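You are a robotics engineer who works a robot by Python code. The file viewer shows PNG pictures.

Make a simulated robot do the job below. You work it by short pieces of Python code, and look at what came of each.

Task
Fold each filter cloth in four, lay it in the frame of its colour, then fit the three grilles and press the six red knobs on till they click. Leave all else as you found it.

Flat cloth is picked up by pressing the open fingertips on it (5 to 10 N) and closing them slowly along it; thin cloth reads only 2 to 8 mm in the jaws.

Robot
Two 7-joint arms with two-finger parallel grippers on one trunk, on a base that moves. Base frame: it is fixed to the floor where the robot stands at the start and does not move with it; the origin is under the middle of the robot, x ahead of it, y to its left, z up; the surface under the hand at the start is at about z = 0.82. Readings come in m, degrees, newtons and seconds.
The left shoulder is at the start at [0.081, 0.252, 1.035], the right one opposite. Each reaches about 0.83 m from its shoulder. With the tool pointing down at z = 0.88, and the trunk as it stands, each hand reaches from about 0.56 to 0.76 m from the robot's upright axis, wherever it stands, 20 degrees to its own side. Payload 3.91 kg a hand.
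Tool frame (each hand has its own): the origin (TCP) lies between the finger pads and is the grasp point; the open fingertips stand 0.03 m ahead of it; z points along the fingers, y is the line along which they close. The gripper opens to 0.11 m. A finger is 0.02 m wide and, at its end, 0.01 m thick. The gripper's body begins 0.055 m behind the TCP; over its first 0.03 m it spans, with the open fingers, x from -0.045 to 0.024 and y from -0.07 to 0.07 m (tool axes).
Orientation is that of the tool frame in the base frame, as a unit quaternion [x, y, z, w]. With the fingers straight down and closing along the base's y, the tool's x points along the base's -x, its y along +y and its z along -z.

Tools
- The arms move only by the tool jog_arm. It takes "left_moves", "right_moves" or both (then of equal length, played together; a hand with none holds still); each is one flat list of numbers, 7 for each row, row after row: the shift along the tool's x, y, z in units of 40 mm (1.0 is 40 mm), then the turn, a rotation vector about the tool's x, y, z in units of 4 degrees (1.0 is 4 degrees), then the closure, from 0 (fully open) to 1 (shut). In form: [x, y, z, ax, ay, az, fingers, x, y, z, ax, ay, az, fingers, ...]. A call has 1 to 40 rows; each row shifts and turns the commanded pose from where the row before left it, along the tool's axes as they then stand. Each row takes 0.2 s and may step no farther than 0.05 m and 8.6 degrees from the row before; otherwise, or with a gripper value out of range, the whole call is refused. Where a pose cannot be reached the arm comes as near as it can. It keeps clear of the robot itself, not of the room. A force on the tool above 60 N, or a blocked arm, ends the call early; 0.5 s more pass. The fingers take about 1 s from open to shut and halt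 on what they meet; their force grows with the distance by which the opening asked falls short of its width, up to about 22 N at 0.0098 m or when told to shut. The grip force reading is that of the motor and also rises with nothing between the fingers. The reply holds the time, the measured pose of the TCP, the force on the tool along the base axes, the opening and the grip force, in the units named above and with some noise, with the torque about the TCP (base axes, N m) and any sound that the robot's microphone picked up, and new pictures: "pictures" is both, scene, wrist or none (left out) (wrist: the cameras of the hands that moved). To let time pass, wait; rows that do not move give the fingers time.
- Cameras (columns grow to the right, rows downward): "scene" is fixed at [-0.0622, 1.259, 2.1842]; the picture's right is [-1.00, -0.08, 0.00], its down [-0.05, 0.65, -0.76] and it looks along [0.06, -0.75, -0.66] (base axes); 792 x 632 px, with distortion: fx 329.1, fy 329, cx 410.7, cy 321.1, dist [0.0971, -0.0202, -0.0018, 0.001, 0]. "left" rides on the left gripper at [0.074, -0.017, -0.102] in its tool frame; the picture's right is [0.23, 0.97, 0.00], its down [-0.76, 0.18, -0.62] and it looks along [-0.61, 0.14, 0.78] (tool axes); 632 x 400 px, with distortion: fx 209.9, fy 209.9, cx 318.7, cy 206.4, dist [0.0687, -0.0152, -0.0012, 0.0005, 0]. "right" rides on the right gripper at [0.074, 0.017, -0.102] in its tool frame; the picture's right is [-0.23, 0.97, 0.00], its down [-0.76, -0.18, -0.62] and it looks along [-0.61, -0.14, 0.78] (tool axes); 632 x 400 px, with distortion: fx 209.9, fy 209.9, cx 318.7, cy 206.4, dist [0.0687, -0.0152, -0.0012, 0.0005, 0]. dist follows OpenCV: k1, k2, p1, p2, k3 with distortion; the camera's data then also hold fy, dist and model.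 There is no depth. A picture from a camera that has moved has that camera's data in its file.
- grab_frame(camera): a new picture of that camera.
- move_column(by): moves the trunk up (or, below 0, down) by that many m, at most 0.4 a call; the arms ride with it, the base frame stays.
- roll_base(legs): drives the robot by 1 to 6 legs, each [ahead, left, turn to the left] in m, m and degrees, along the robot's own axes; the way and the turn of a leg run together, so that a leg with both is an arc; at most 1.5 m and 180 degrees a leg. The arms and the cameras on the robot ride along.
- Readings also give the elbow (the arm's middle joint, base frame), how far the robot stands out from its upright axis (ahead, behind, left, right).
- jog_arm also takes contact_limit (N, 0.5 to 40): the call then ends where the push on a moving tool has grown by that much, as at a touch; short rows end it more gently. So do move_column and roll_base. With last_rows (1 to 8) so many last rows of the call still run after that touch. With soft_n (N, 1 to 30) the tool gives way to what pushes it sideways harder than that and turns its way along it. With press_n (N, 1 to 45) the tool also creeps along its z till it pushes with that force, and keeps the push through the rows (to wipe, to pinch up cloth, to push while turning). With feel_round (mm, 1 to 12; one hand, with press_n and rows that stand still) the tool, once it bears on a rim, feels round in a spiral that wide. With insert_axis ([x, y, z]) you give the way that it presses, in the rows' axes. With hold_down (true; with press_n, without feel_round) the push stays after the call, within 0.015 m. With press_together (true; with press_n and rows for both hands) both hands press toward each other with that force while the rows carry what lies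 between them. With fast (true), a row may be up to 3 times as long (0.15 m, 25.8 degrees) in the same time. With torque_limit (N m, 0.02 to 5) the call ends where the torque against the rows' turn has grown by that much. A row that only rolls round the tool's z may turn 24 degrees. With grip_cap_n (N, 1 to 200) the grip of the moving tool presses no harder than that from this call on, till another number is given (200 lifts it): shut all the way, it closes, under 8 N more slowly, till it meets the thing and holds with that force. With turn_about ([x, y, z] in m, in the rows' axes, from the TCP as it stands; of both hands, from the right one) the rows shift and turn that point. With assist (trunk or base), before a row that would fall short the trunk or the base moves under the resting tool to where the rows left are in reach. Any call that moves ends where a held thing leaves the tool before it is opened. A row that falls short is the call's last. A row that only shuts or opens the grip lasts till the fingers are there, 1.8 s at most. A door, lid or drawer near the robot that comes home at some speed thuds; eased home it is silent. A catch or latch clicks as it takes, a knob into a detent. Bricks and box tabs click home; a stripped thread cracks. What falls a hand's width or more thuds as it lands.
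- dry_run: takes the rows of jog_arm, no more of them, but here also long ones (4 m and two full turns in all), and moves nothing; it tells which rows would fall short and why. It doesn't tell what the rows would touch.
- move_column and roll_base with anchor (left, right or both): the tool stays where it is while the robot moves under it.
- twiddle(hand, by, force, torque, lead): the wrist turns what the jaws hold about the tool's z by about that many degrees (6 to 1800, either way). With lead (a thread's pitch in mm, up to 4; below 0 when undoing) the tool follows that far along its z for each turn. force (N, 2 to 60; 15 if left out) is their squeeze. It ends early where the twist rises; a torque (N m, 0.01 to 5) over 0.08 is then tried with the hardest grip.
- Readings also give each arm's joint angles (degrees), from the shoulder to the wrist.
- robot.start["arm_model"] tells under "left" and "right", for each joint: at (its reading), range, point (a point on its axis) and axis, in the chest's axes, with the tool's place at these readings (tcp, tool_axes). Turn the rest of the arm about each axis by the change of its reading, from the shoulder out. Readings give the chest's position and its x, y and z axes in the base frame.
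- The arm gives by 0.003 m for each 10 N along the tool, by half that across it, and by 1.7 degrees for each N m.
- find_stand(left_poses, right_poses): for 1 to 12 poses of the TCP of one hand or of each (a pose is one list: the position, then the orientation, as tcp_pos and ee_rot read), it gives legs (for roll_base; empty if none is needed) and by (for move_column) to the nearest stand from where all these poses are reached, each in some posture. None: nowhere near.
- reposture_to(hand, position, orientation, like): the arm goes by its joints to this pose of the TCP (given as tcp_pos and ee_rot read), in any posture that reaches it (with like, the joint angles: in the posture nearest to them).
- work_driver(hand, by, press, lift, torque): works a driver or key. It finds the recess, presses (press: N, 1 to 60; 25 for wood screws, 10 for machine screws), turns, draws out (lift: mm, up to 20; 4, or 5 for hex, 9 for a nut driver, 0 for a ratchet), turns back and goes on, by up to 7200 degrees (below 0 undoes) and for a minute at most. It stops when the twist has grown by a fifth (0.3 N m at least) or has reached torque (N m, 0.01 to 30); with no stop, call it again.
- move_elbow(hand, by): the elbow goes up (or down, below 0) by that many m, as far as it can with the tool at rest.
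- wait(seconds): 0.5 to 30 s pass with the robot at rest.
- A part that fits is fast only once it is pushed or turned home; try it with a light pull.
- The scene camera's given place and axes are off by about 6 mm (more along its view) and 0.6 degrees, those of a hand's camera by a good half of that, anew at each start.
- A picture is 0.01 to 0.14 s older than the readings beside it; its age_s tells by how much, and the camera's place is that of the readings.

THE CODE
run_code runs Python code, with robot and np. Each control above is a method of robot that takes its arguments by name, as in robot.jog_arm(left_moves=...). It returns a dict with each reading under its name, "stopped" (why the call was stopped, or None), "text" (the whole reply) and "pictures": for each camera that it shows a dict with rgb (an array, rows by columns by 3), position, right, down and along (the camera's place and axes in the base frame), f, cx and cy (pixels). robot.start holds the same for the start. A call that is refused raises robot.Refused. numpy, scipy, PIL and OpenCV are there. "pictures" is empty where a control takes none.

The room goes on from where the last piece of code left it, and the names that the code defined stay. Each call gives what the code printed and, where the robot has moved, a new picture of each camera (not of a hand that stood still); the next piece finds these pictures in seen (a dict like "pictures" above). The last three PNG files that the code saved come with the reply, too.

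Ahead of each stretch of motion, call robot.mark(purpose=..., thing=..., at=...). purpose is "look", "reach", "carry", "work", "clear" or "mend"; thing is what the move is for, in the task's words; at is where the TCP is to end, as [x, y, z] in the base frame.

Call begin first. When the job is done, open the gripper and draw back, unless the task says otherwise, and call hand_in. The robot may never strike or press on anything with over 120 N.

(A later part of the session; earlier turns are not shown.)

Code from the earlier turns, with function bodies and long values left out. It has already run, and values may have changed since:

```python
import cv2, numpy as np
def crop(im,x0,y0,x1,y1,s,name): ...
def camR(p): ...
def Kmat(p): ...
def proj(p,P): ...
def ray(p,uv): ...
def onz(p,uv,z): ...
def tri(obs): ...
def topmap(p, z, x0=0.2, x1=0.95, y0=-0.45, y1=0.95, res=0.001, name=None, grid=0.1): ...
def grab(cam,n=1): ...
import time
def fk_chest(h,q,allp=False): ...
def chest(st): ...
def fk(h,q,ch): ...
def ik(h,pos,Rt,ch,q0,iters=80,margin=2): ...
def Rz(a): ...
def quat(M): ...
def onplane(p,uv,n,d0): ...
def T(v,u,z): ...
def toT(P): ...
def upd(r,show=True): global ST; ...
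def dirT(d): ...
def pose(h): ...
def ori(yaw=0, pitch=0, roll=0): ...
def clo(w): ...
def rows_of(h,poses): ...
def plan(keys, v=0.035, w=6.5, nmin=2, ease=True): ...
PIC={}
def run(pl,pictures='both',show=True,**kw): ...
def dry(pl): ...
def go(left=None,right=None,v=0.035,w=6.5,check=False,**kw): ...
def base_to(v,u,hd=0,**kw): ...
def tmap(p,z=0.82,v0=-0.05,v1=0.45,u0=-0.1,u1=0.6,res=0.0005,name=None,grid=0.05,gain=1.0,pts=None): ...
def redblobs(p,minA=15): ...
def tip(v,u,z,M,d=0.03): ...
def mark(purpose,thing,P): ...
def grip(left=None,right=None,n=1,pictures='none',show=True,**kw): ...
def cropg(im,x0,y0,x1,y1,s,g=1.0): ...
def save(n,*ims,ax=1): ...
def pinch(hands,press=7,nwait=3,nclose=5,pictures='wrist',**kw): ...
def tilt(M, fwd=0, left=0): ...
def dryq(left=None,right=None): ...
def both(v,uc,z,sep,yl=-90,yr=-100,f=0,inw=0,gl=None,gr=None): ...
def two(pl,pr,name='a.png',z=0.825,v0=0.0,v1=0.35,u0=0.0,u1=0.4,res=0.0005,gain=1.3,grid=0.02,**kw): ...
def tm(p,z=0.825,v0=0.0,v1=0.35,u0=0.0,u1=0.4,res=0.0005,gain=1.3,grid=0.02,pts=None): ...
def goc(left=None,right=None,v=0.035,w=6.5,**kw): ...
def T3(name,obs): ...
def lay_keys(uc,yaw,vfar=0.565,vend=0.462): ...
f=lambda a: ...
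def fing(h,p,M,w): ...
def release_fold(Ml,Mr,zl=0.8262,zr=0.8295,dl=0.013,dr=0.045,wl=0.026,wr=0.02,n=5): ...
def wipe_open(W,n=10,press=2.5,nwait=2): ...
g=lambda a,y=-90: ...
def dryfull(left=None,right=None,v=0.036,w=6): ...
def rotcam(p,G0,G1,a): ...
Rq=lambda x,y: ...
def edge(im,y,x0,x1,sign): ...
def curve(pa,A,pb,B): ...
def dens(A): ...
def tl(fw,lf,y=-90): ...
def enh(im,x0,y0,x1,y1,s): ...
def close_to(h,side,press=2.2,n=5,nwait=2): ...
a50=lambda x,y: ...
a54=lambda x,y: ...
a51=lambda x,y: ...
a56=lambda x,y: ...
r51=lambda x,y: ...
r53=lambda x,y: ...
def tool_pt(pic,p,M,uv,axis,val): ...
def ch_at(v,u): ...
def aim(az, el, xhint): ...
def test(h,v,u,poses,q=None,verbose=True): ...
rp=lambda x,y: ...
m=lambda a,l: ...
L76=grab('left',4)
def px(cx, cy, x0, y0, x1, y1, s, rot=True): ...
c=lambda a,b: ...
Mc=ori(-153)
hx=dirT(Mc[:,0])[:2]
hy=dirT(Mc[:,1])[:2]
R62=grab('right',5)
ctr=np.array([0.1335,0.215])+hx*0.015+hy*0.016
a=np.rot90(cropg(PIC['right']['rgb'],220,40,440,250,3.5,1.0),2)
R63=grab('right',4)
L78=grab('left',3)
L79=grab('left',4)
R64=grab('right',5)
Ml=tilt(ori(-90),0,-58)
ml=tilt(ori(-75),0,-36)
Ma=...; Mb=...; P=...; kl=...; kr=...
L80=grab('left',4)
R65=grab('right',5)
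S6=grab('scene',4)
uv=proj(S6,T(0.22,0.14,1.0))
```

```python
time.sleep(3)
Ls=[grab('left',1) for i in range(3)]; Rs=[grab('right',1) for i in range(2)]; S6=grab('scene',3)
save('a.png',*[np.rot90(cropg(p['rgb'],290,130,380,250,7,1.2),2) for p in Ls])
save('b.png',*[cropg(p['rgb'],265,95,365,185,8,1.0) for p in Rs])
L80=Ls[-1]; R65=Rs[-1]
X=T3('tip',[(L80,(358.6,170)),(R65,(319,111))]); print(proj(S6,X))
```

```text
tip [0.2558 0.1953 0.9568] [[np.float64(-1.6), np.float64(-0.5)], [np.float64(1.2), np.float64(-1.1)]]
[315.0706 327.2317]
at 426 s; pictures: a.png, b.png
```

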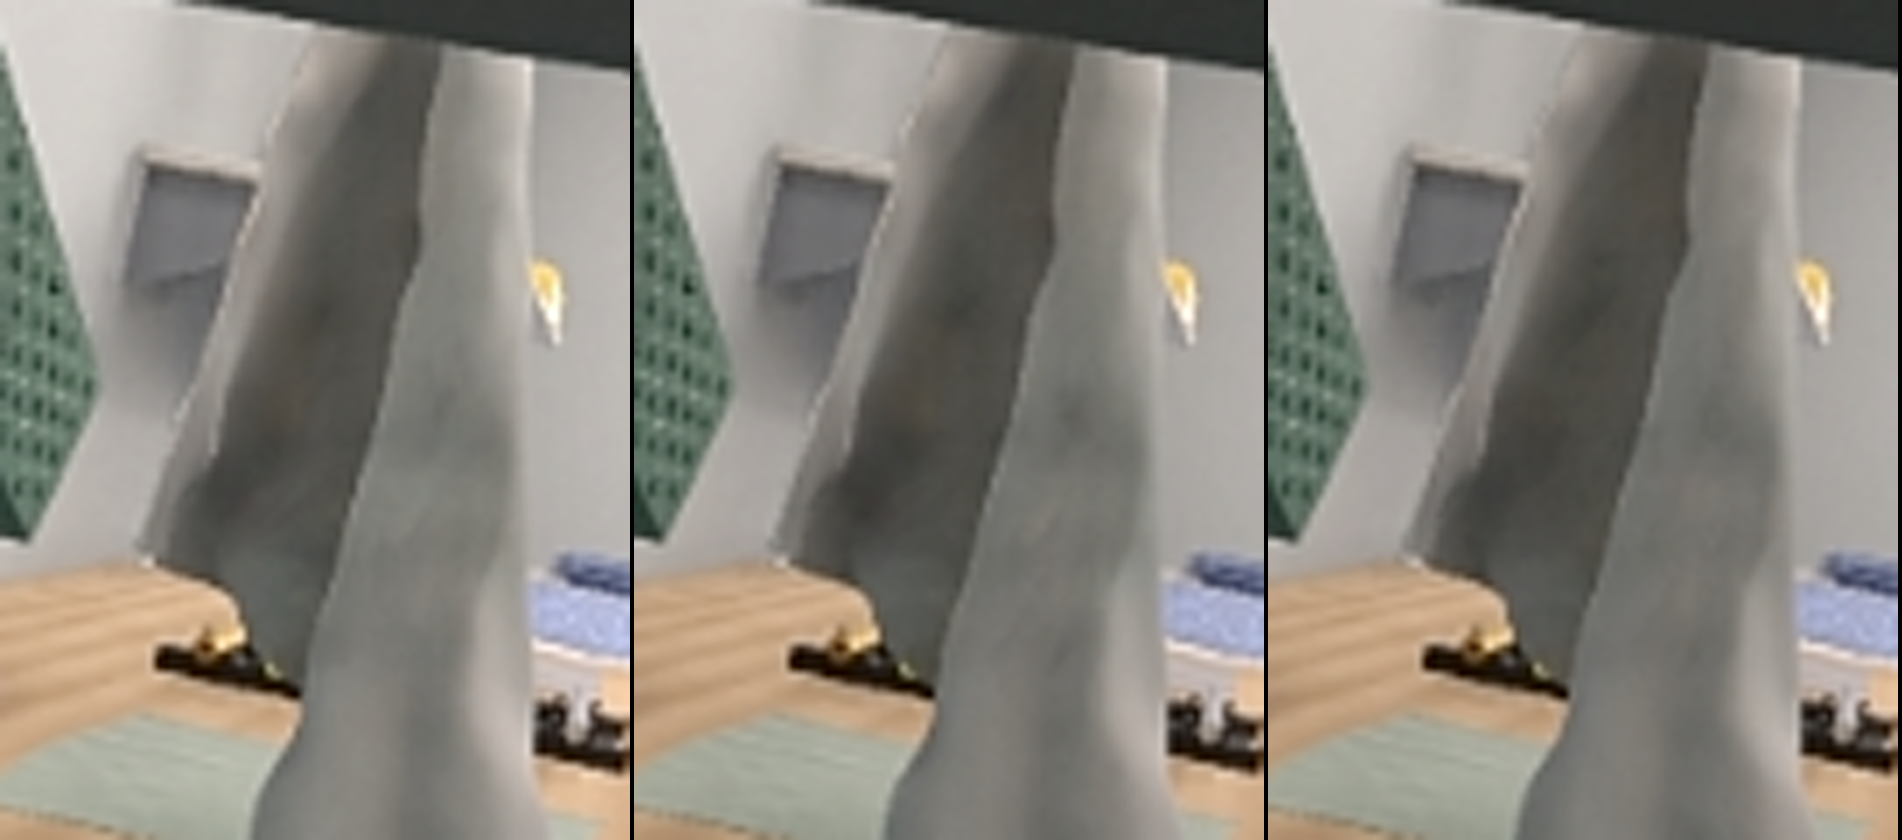

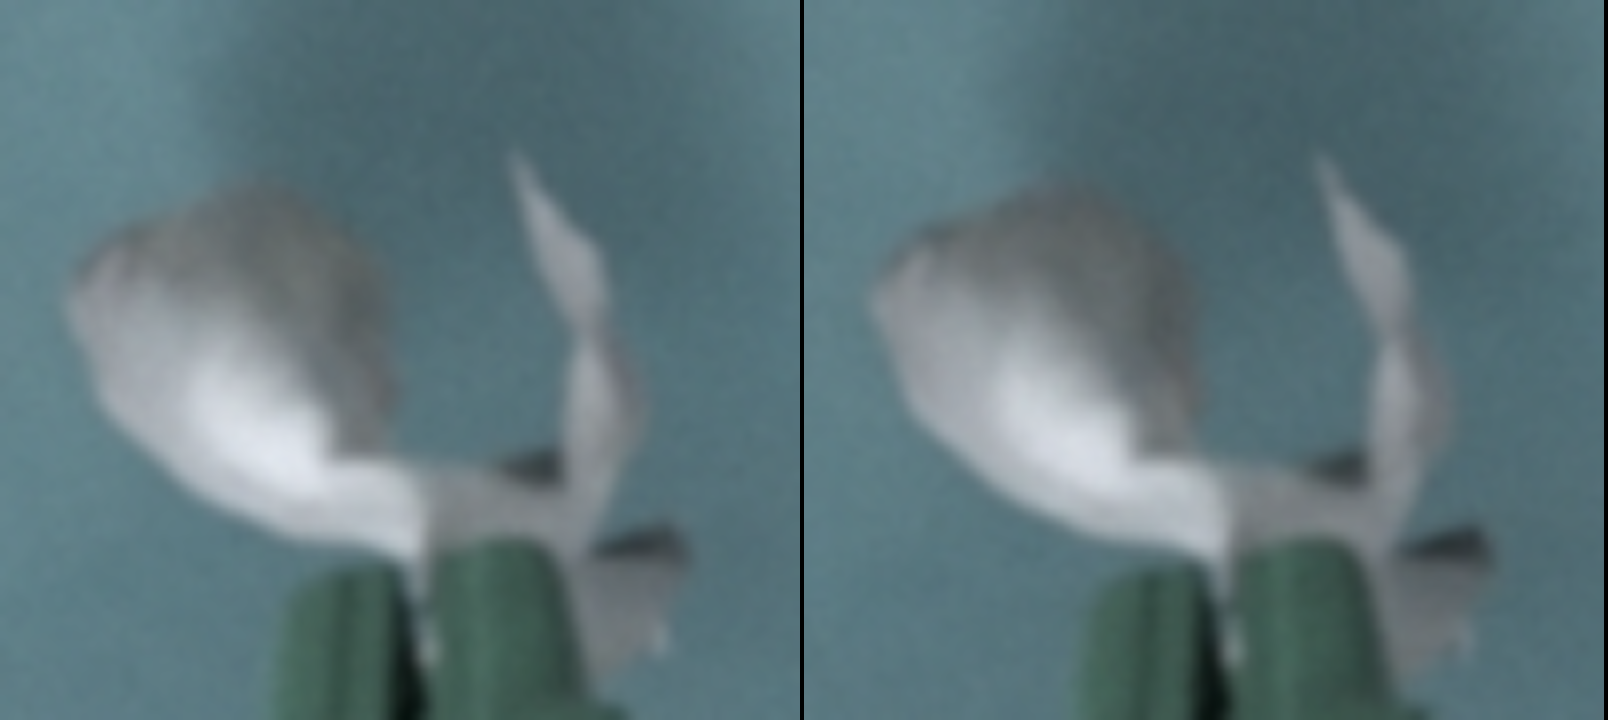

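```python
X=T3('tip',[(L80,(359.4,170.1)),(R65,(329.0,113.3))]); print(proj(S6,X))
uv=proj(S6,T(0.22,0.14,1.0)); x0,y0=int(uv[0])-40,int(uv[1])-50
im=cropg(S6['rgb'],x0,y0,x0+80,y0+100,9,1.0); q=proj(S6,X); cv2.circle(im,(int((q[0]-x0+0.5)*9),int((q[1]-y0+0.5)*9)),6,(255,0,0),1); save('a.png',im)
print(toT(L80['position']),toT(R65['position']))
for p in[(329,113.3),(338.5,127),(338,136),(344,146),(336,161),(297,117),(274,132),(313,143)]:
    print(p,[toT(onz(R65,p,z))[0].round(3) for z in (0.96,0.90)])
```

```text
tip [0.2649 0.1847 0.9559] [[np.float64(1.2), np.float64(0.4)], [np.float64(-0.9), np.float64(0.9)]]
[314.5202 325.831 ]
[0.163  0.5113 0.992 ] [0.2233 0.1636 1.3246]
(329, 113.3) [array([0.266, 0.185, 0.96 ]), array([0.273, 0.189, 0.9  ])]
(338.5, 127) [array([0.273, 0.16 , 0.96 ]), array([0.281, 0.16 , 0.9  ])]
(338, 136) [array([0.267, 0.148, 0.96 ]), array([0.274, 0.146, 0.9  ])]
(344, 146) [array([0.271, 0.13 , 0.96 ]), array([0.278, 0.124, 0.9  ])]
(336, 161) [array([0.249, 0.112, 0.96 ]), array([0.253, 0.104, 0.9  ])]
(297, 117) [array([0.218, 0.2  , 0.96 ]), array([0.217, 0.206, 0.9  ])]
(274, 132) [array([0.174, 0.195, 0.96 ]), array([0.166, 0.2  , 0.9  ])]
(313, 143) [array([0.225, 0.155, 0.96 ]), array([0.225, 0.153, 0.9  ])]
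at 426 s; pictures: a.png
```

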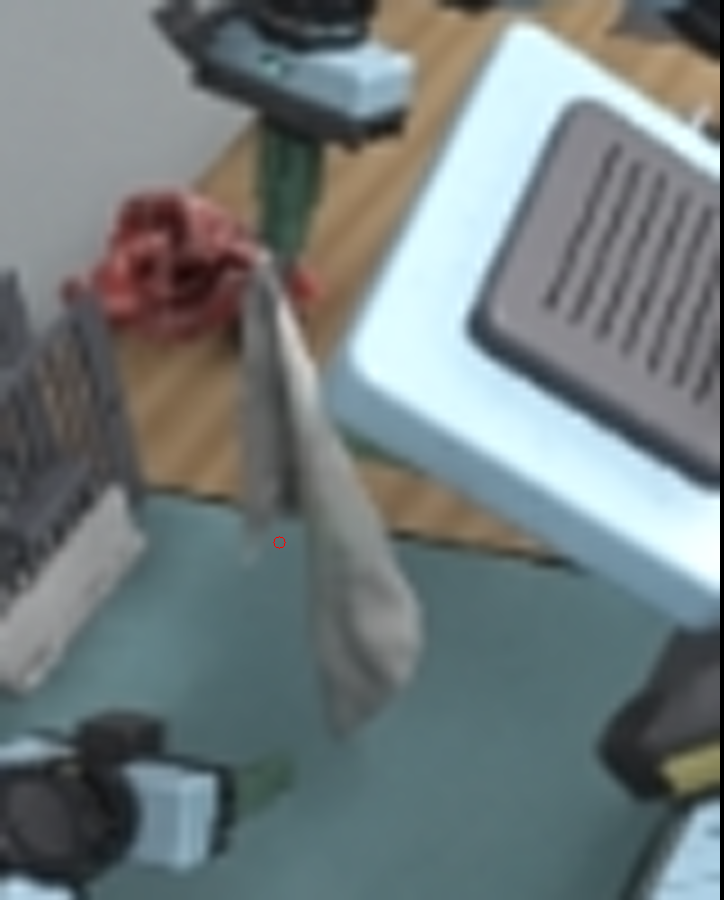

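```python
Ml=tilt(ori(-90),0,-76)
P=tip(0.266,0.222,0.980,Ml)
mark('mend','white filter cloth, second corner',tip(0.267,0.166,0.967,Ml))
r=goc(left=[(tip(0.245,0.28,0.988,tilt(ori(-90),0,-70)),tilt(ori(-90),0,-70),clo(0.04)),(P,Ml,clo(0.028))],v=0.028)
time.sleep(0.5)
L81=grab('left',2); R66=grab('right',3)
save('a.png',np.rot90(cropg(L81['rgb'],260,100,380,250,6,1.3),2),cropg(R66['rgb'],255,55,375,185,7,1.0))
```

```text
t 427.5 stopped: None
  left vuz [0.2659 0.2509 0.9873] zdir [-0.   -0.97 -0.24] F [0.3, -0.7, -0.7] open 0.0296 gf 0.0 q [ 98  30 -53  91 118 -54 -48]
  right vuz [0.2136 0.1301 1.2035] zdir [ 0.17  0.31 -0.94] F [0.2, 0.0, -0.4] open 0.0017 gf 22.3 q [159  29 -82  80 -61  98 -18]
  | left joints allow a turn about the tool's z of: [130.0, -250.0]
at 428 s; pictures: scene, left, a.png
```

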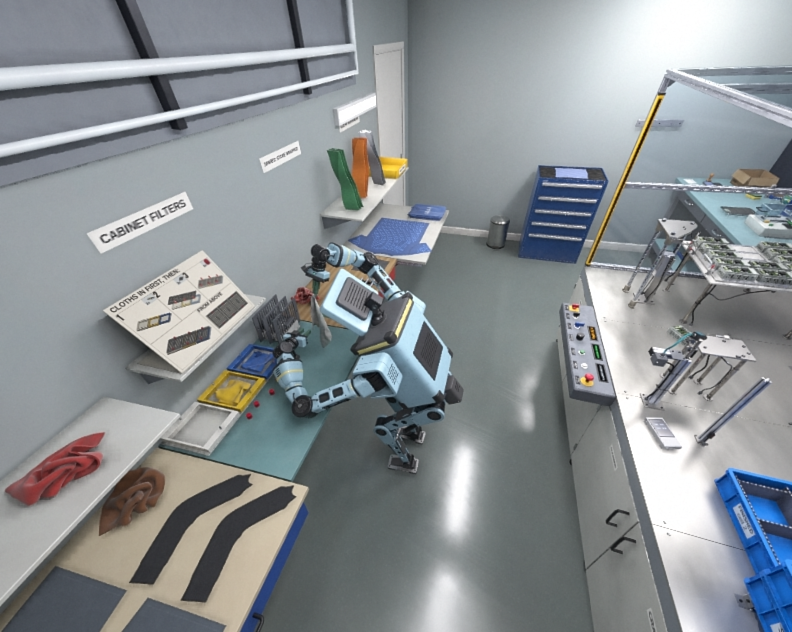

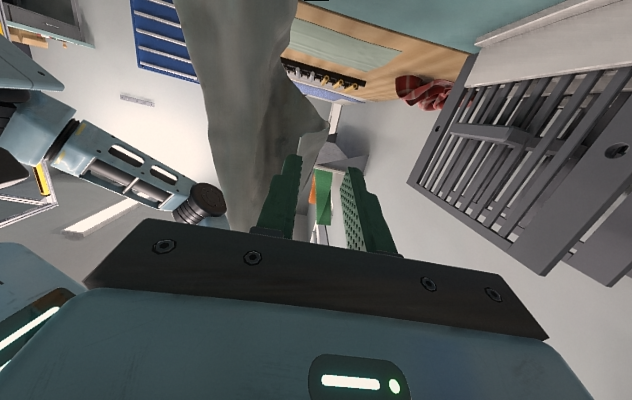

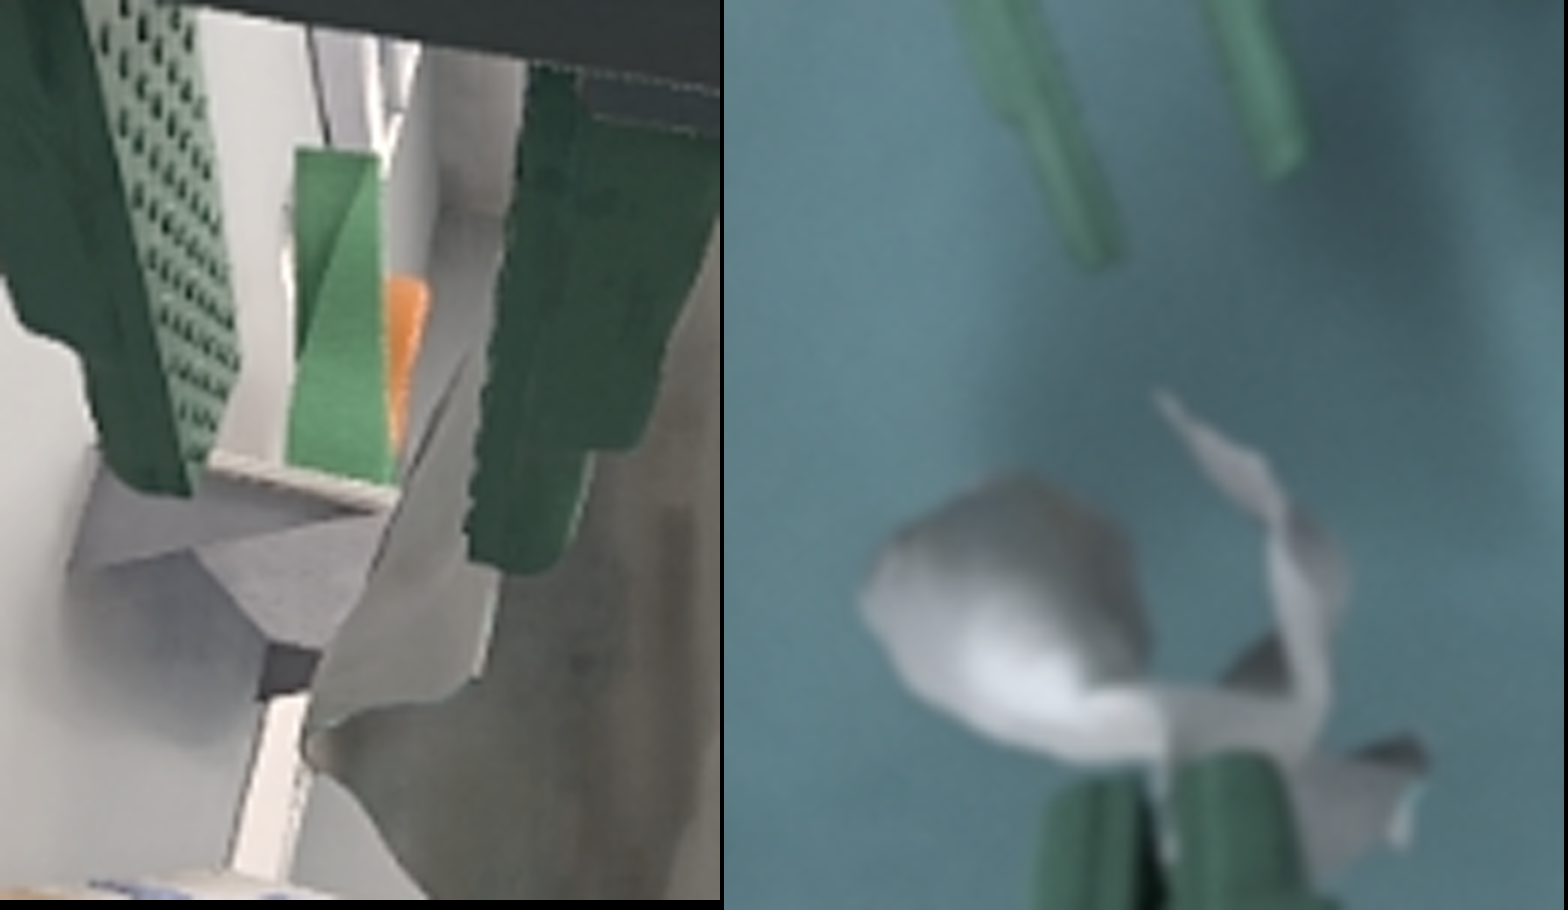

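```python
fr=[]
for i in range(6):
    r1=robot.grab_frame(camera='right'); r2=robot.grab_frame(camera='left'); fr.append((r1['pictures']['right'],r2['pictures']['left'],r2.get('t')))
print([x[2] for x in fr])
save('a.png',*[cropg(x[0]['rgb'],290,85,360,165,4,1.0) for x in fr])
save('b.png',*[np.rot90(cropg(x[1]['rgb'],280,105,350,190,4,1.3),2) for x in fr])
```

```text
[None, None, None, None, None, None]
at 428 s; pictures: a.png, b.png
```

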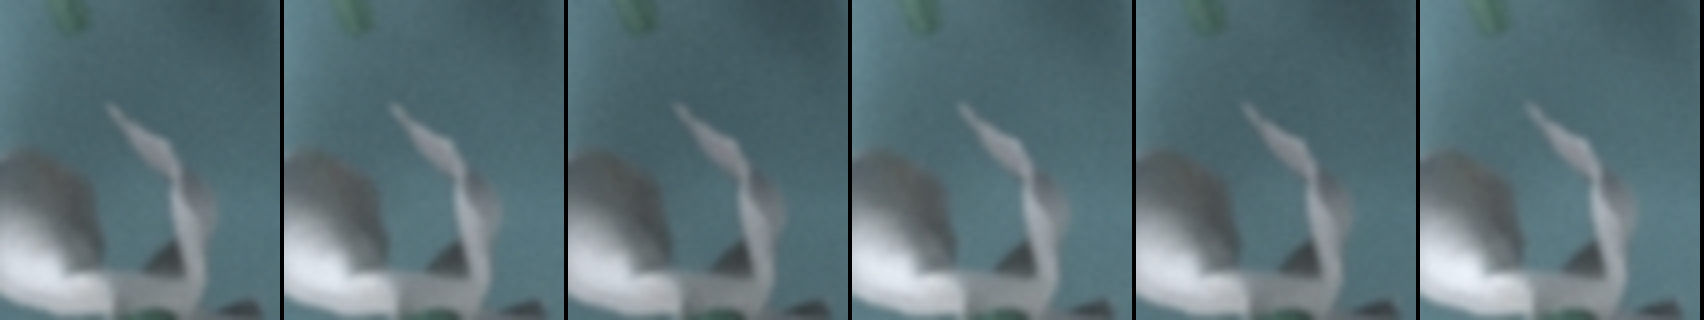

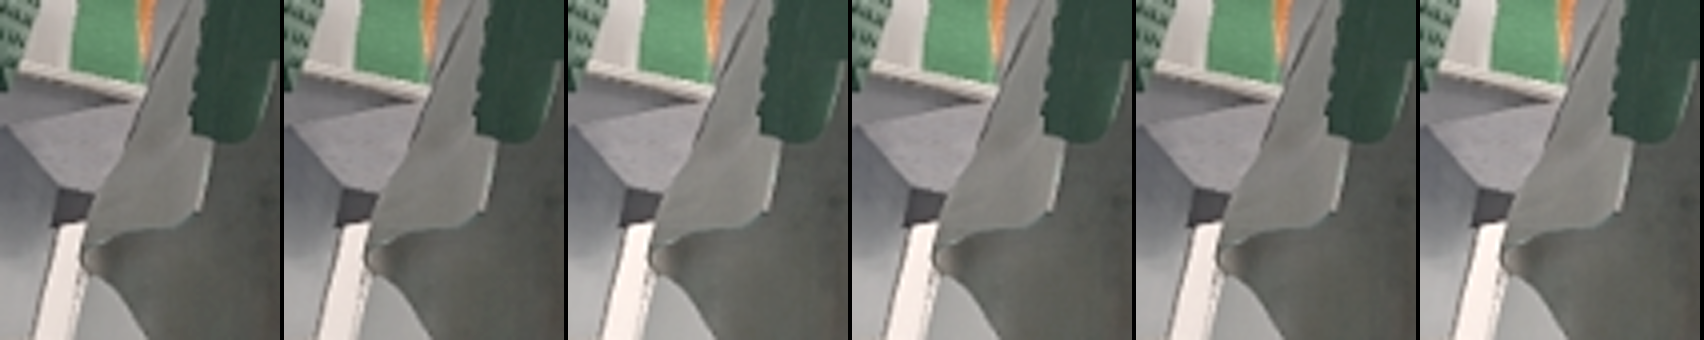

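```python
fr=[]
for i in range(7):
    time.sleep(0.3)
    r1=robot.grab_frame(camera='right'); r2=robot.grab_frame(camera='left'); fr.append((r1['pictures']['right'],r2['pictures']['left']))
save('a.png',*[cropg(x[0]['rgb'],290,85,360,165,4,1.0) for x in fr])
save('b.png',*[np.rot90(cropg(x[1]['rgb'],280,105,350,190,4,1.3),2) for x in fr])
```

```text
at 428 s; pictures: a.png, b.png
```

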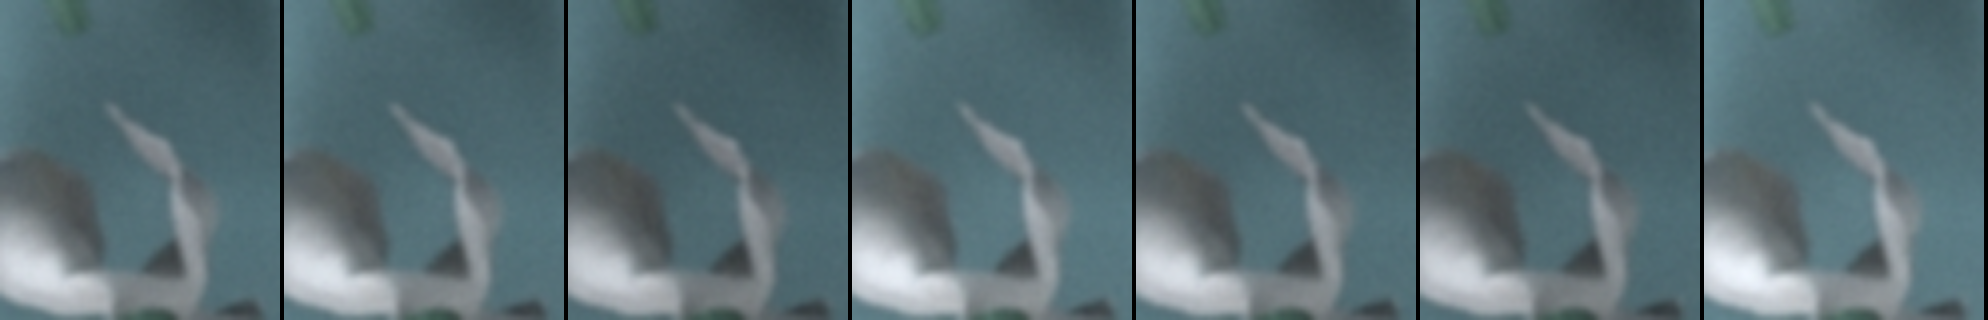

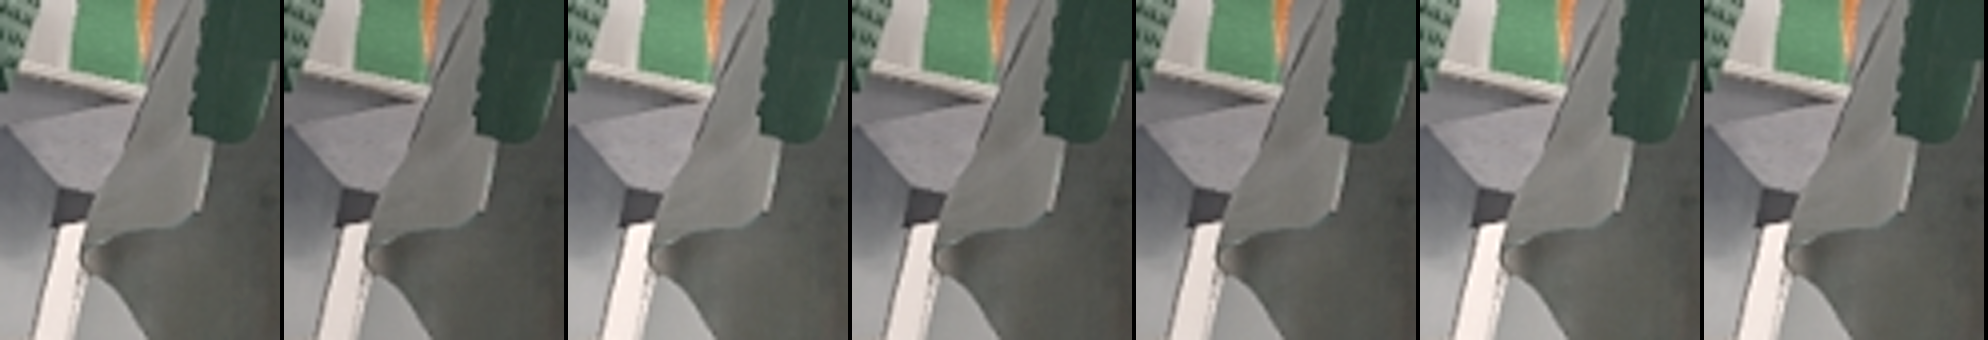

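```python
fr=[]
for w in (2.0,0.5,0.5):
    upd(robot.wait(seconds=w),False)
    fr.append((grab('right',2),grab('left',2)))
save('a.png',*[cropg(x[0]['rgb'],290,85,360,165,8,1.0) for x in fr])
save('b.png',*[np.rot90(cropg(x[1]['rgb'],280,105,350,190,8,1.3),2) for x in fr])
```

```text
at 431 s; pictures: scene, a.png, b.png
```

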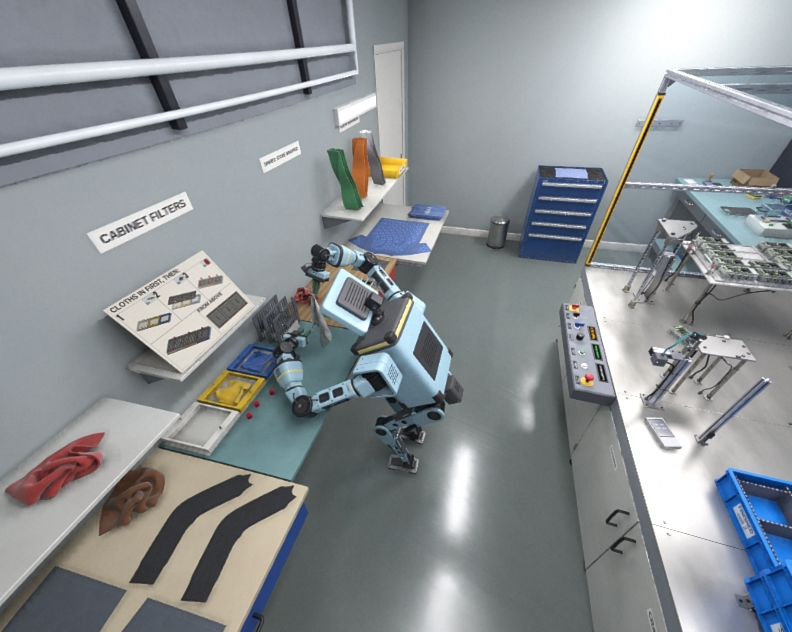

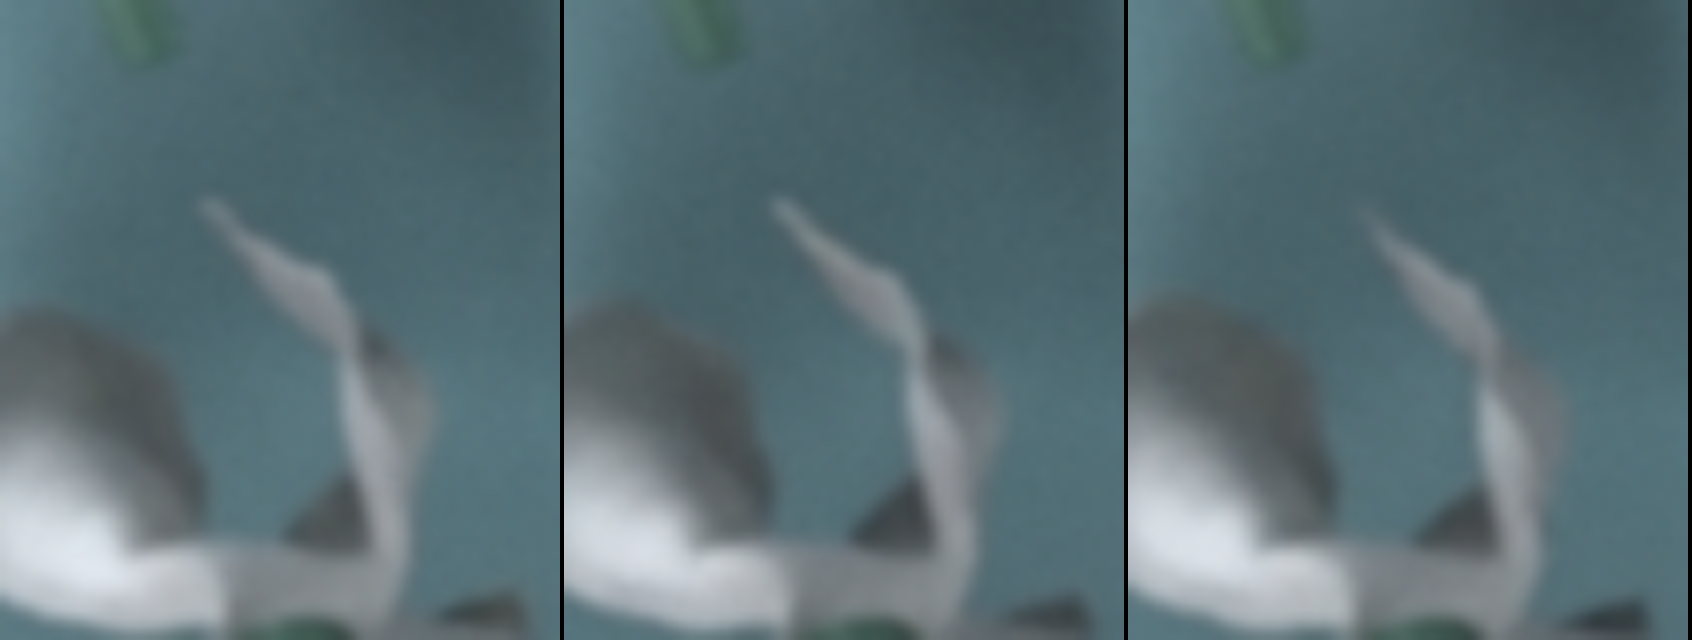

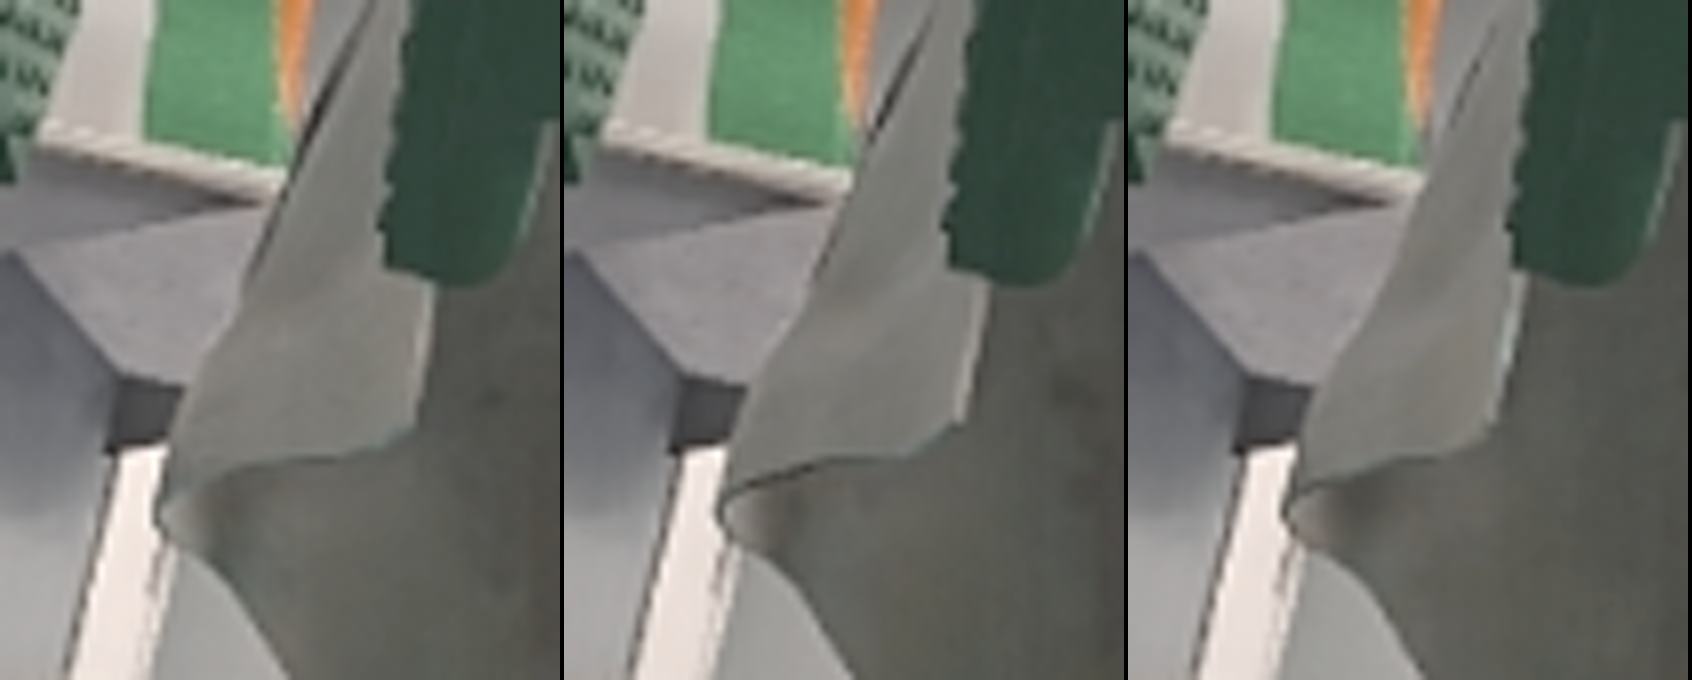

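```python
Xa=T3('tip0',[(fr[0][1],(298.2,136.0)),(fr[0][0],(315.0,109.8))])
Xb=T3('tip2',[(fr[2][1],(304.2,136.3)),(fr[2][0],(319.0,110.5))])
# left fingertips as the right camera sees them
pL,ML=pose('left')
for s in(-1,1): print(proj(R66,pL+0.03*ML[:,2]+s*ML[:,1]*(0.0148+0.005)), 'seen',(255+(1100-724)/7,55+262/7) if s<0 else (255+(1283-724)/7,55+172/7))
Xc=toT((Xa+Xb)/2); print(Xc)
P=tip(Xc[0]+0.006,Xc[1]-0.021,Xc[2]+0.009,Ml)
mark('mend','white filter cloth, second corner',P)
r=goc(left=[(tip(Xc[0]+0.003,Xc[1]+0.008,Xc[2]+0.016,Ml),Ml,clo(0.031)),(P,Ml,clo(0.031))],v=0.012)
L82=grab('left',2); R67=grab('right',3)
save('a.png',np.rot90(cropg(L82['rgb'],260,100,380,250,6,1.3),2),cropg(R67['rgb'],255,55,375,185,7,1.0))
```

```text
tip0 [0.2476 0.1984 0.9595] [[np.float64(0.6), np.float64(0.2)], [np.float64(-0.3), np.float64(0.1)]]
tip2 [0.2525 0.195  0.9592] [[np.float64(1.1), np.float64(0.4)], [np.float64(-0.5), np.float64(0.3)]]
[307.5362  91.417 ] seen (308.7142857142857, 92.42857142857143)
[332.943   78.6263] seen (334.8571428571429, 79.57142857142857)
[0.25   0.1967 0.9593]
t 432.2 stopped: None
  left vuz [0.2554 0.2045 0.9752] zdir [-0.01 -0.97 -0.24] F [0.1, -0.6, -0.8] open 0.0296 gf 0.0 q [ 99  25 -57  92 115 -50 -46]
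  right vuz [0.2136 0.13   1.2035] zdir [ 0.17  0.31 -0.94] F [0.5, 0.1, -0.2] open 0.0017 gf 22.0 q [159  29 -82  80 -61  98 -18]
  | left joints allow a turn about the tool's z of: [130.0, -250.0]
at 432 s; pictures: scene, left, a.png
```

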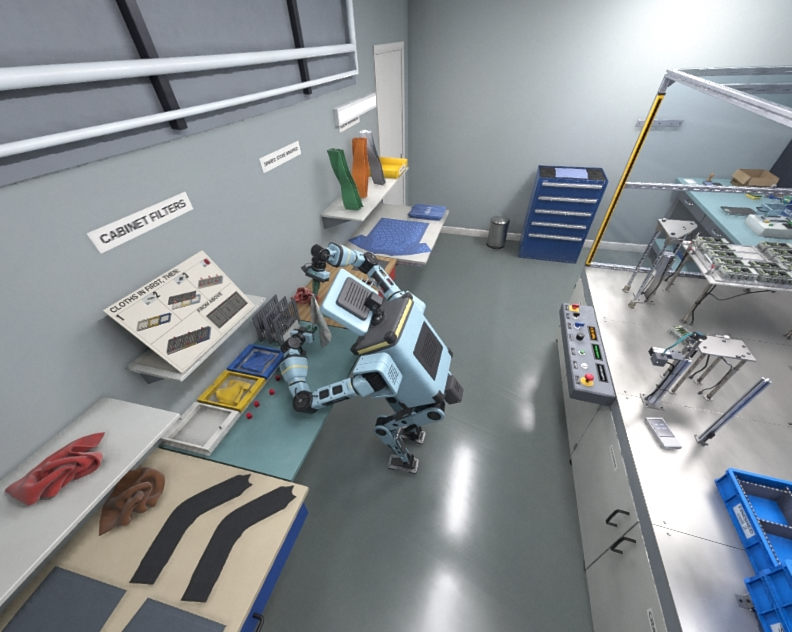

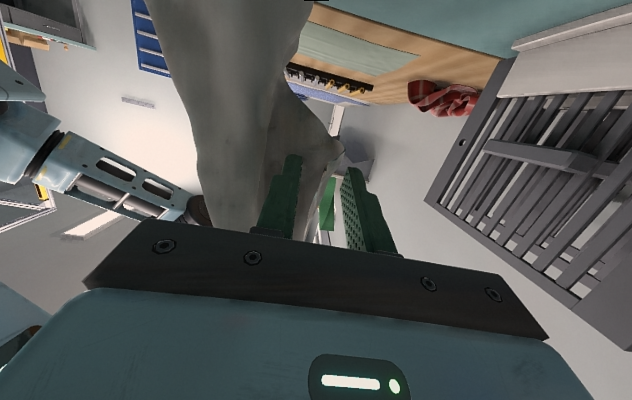

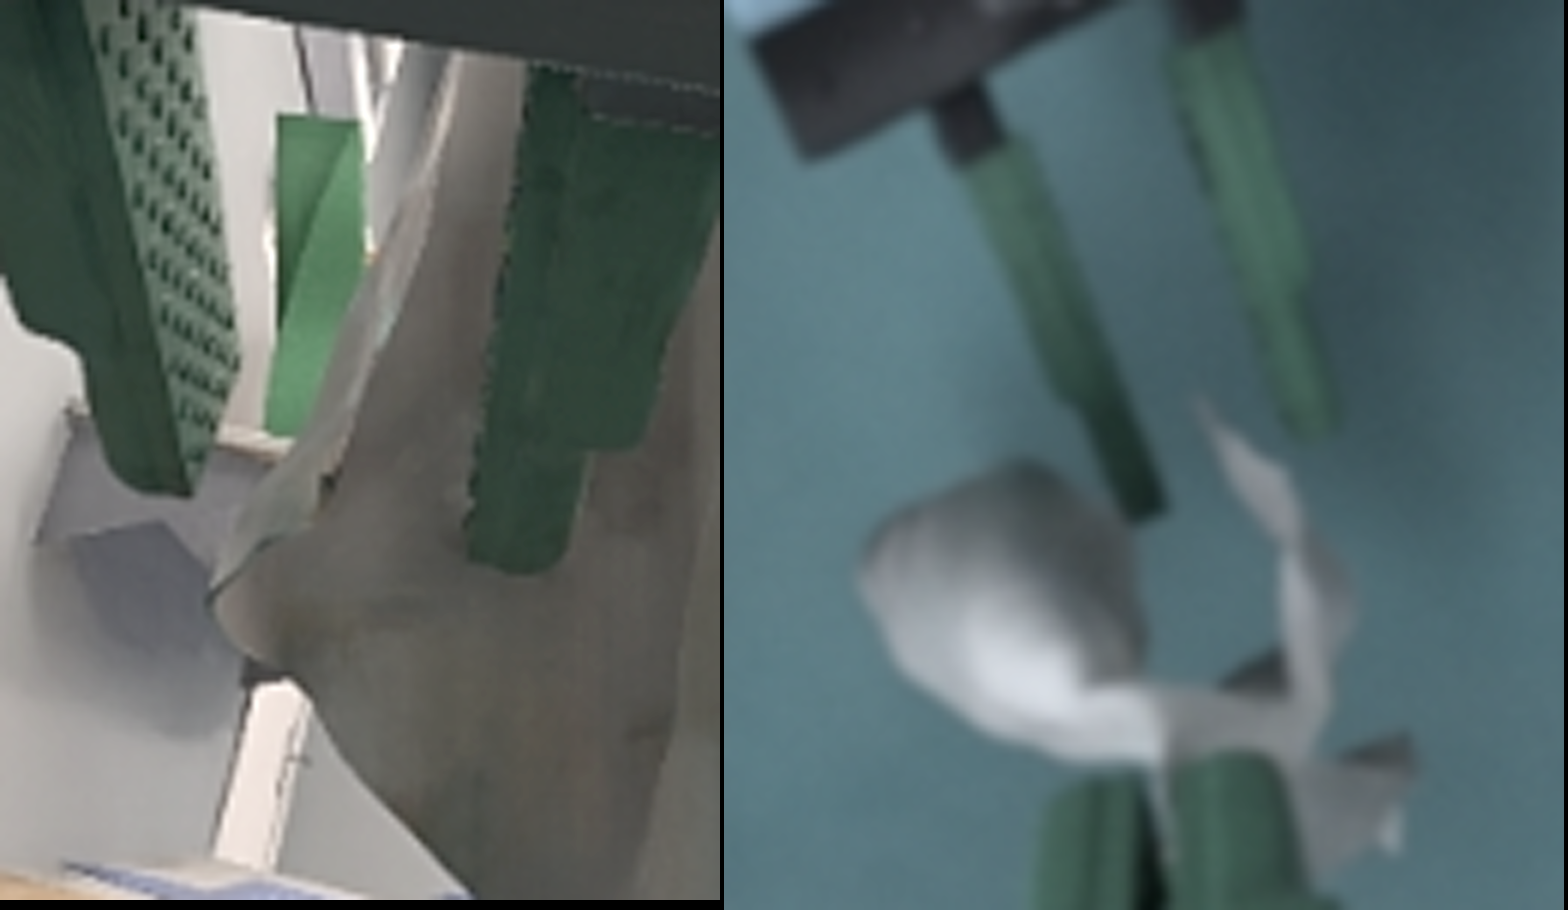

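```python
X=T3('tip',[(L82,(325.3,167.7)),(R67,(322.0,111.0))]); pL,ML=pose('left'); q=ML.T@(X-pL); print('in tool',q)
d=np.array([np.clip(q[0]-0.011,-0.006,0.006),0.001,np.clip(q[2]-0.012,0,0.008)]); print(d)
P=pL+ML@d
mark('mend','white filter cloth, second corner',P)
r=goc(left=[(P,Ml,clo(0.02))],v=0.005,show=False,pictures='none')
r=grip(left=1.0)
L83=grab('left',2); R68=grab('right',3)
save('a.png',np.rot90(cropg(L83['rgb'],260,100,380,250,6,1.3),2),cropg(R68['rgb'],255,55,375,185,7,1.0))
```

```text
tip [0.2572 0.1926 0.9572] [[np.float64(0.8), np.float64(0.3)], [np.float64(-0.2), np.float64(0.2)]]
in tool [0.0145 0.0019 0.0159]
[0.0035 0.001  0.0039]
t 433.6 stopped: None
  left vuz [0.2564 0.2024 0.9713] zdir [ 0.   -0.97 -0.24] F [0.2, -0.8, -0.6] open 0.002 gf 22.3 q [ 98  25 -57  92 114 -49 -46]
  right vuz [0.2136 0.1301 1.2034] zdir [ 0.17  0.31 -0.94] F [0.6, 0.1, -0.2] open 0.0017 gf 22.6 q [159  29 -82  80 -61  98 -18]
  | left joints allow a turn about the tool's z of: [130.0, -250.0]
at 434 s; pictures: scene, left, a.png
```

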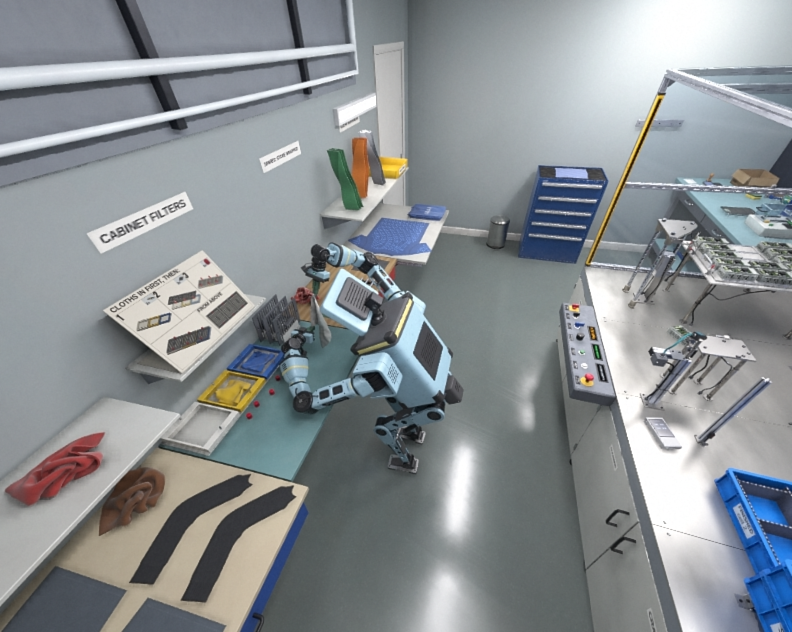

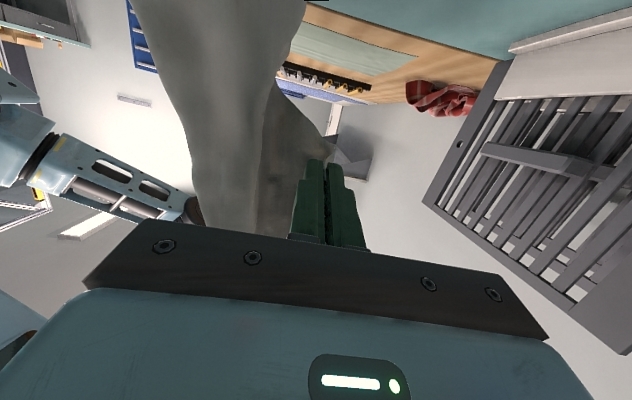

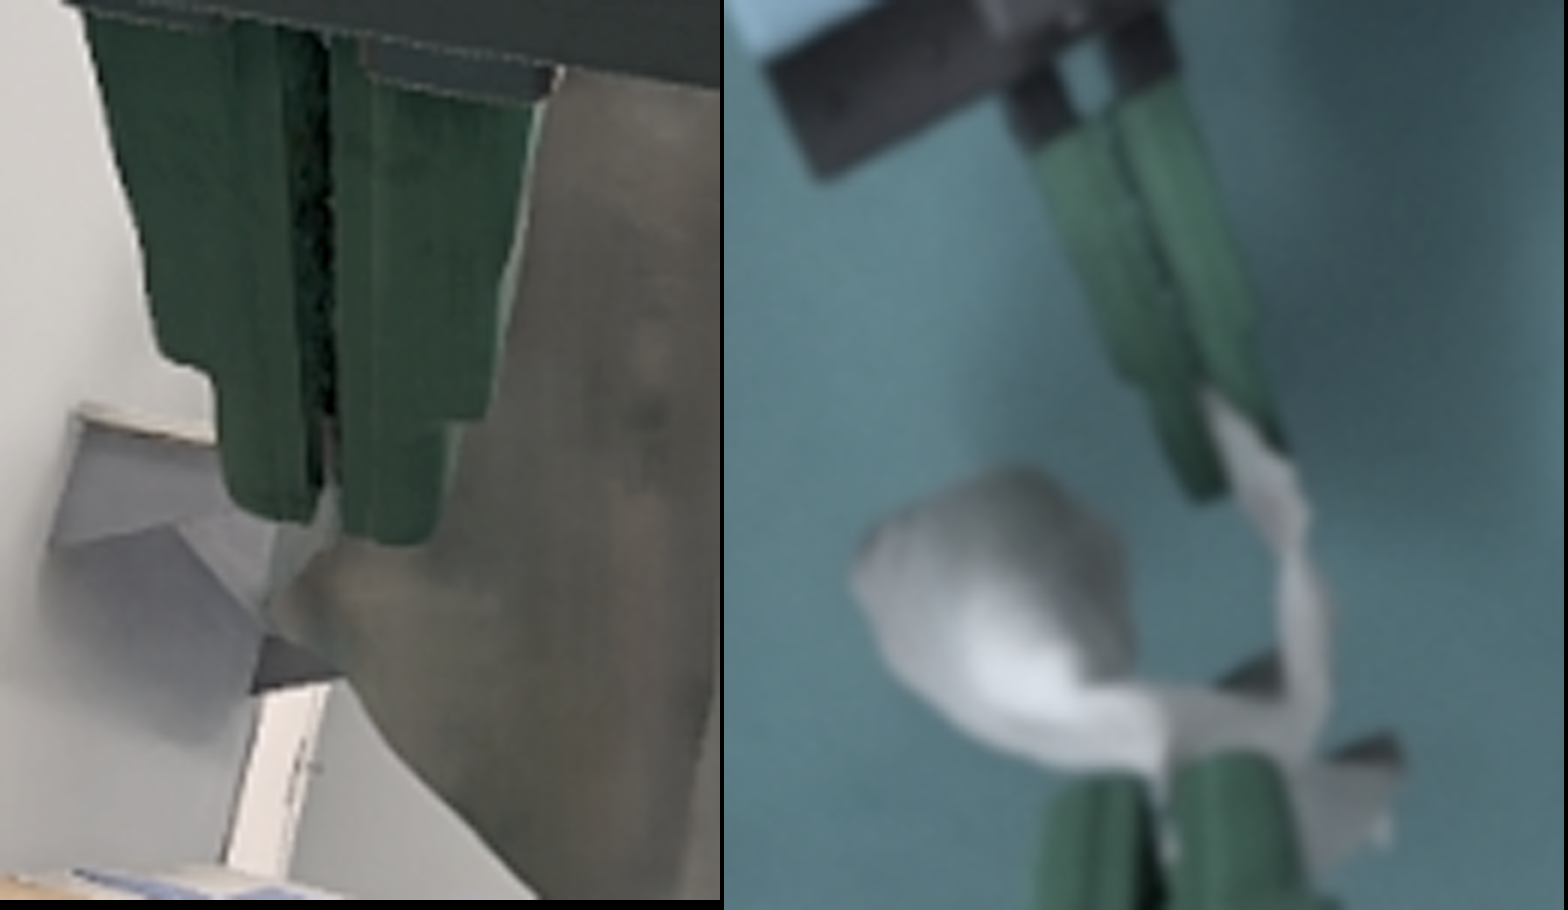

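```python
a1=tl(0,-60); a2=tl(0,-36); a3=tl(0,-12)
b1=tl(7,17,-97); b2=tl(3,14,-93); b3=tl(0,12)
Lk=[(tip(0.24,0.225,0.998,a1),a1),(tip(0.22,0.282,1.047,a2),a2),(tip(0.2,0.304,1.10,a3),a3)]
Rk2=[(tip(0.215,0.122,1.168,b1),b1),(tip(0.205,0.105,1.143,b2),b2),(tip(0.2,0.098,1.10,b3),b3)]
pl=plan({'left':Lk,'right':Rk2},0.024,6)
print([round(float(np.linalg.norm(a[0]+0.03*a[1][:,2]-b[0]-0.03*b[1][:,2])),3) for a,b in zip(pl['left'],pl['right'])])
mark('mend','white filter cloth, spread it',Lk[-1][0])
r=goc(left=Lk,right=Rk2,v=0.024,w=6)
upd(robot.wait(seconds=0.8),False)
L84=grab('left',2);R69=grab('right',4);S7=grab('scene',4)
save('a.png',np.rot90(cropg(L84['rgb'],220,0,420,250,3,1.0),2),np.rot90(cropg(R69['rgb'],220,0,420,250,3,1.0),2),cropg(S7['rgb'],270,280,370,390,7))
```

```text
[0.213, 0.207, 0.202, 0.199, 0.199, 0.201, 0.202, 0.202, 0.201, 0.201, 0.203, 0.205, 0.206]
t 437.1 stopped: None
  left vuz [0.1998 0.311  1.1289] zdir [ 0.   -0.21 -0.98] F [0.0, -0.5, -0.8] open 0.002 gf 22.0 q [ 145   22  -72   82  113 -106  -21]
  right vuz [0.2004 0.0925 1.1301] zdir [-0.    0.21 -0.98] F [0.5, -0.1, -0.1] open 0.0017 gf 21.4 q [153  35 -83  88 -59 102 -27]
  | left joints allow a turn about the tool's z of: [150.0, -200.0]
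  | right joints allow a turn about the tool's z of: [200.0, -150.0]
at 439 s; pictures: scene, right, left, a.png
```

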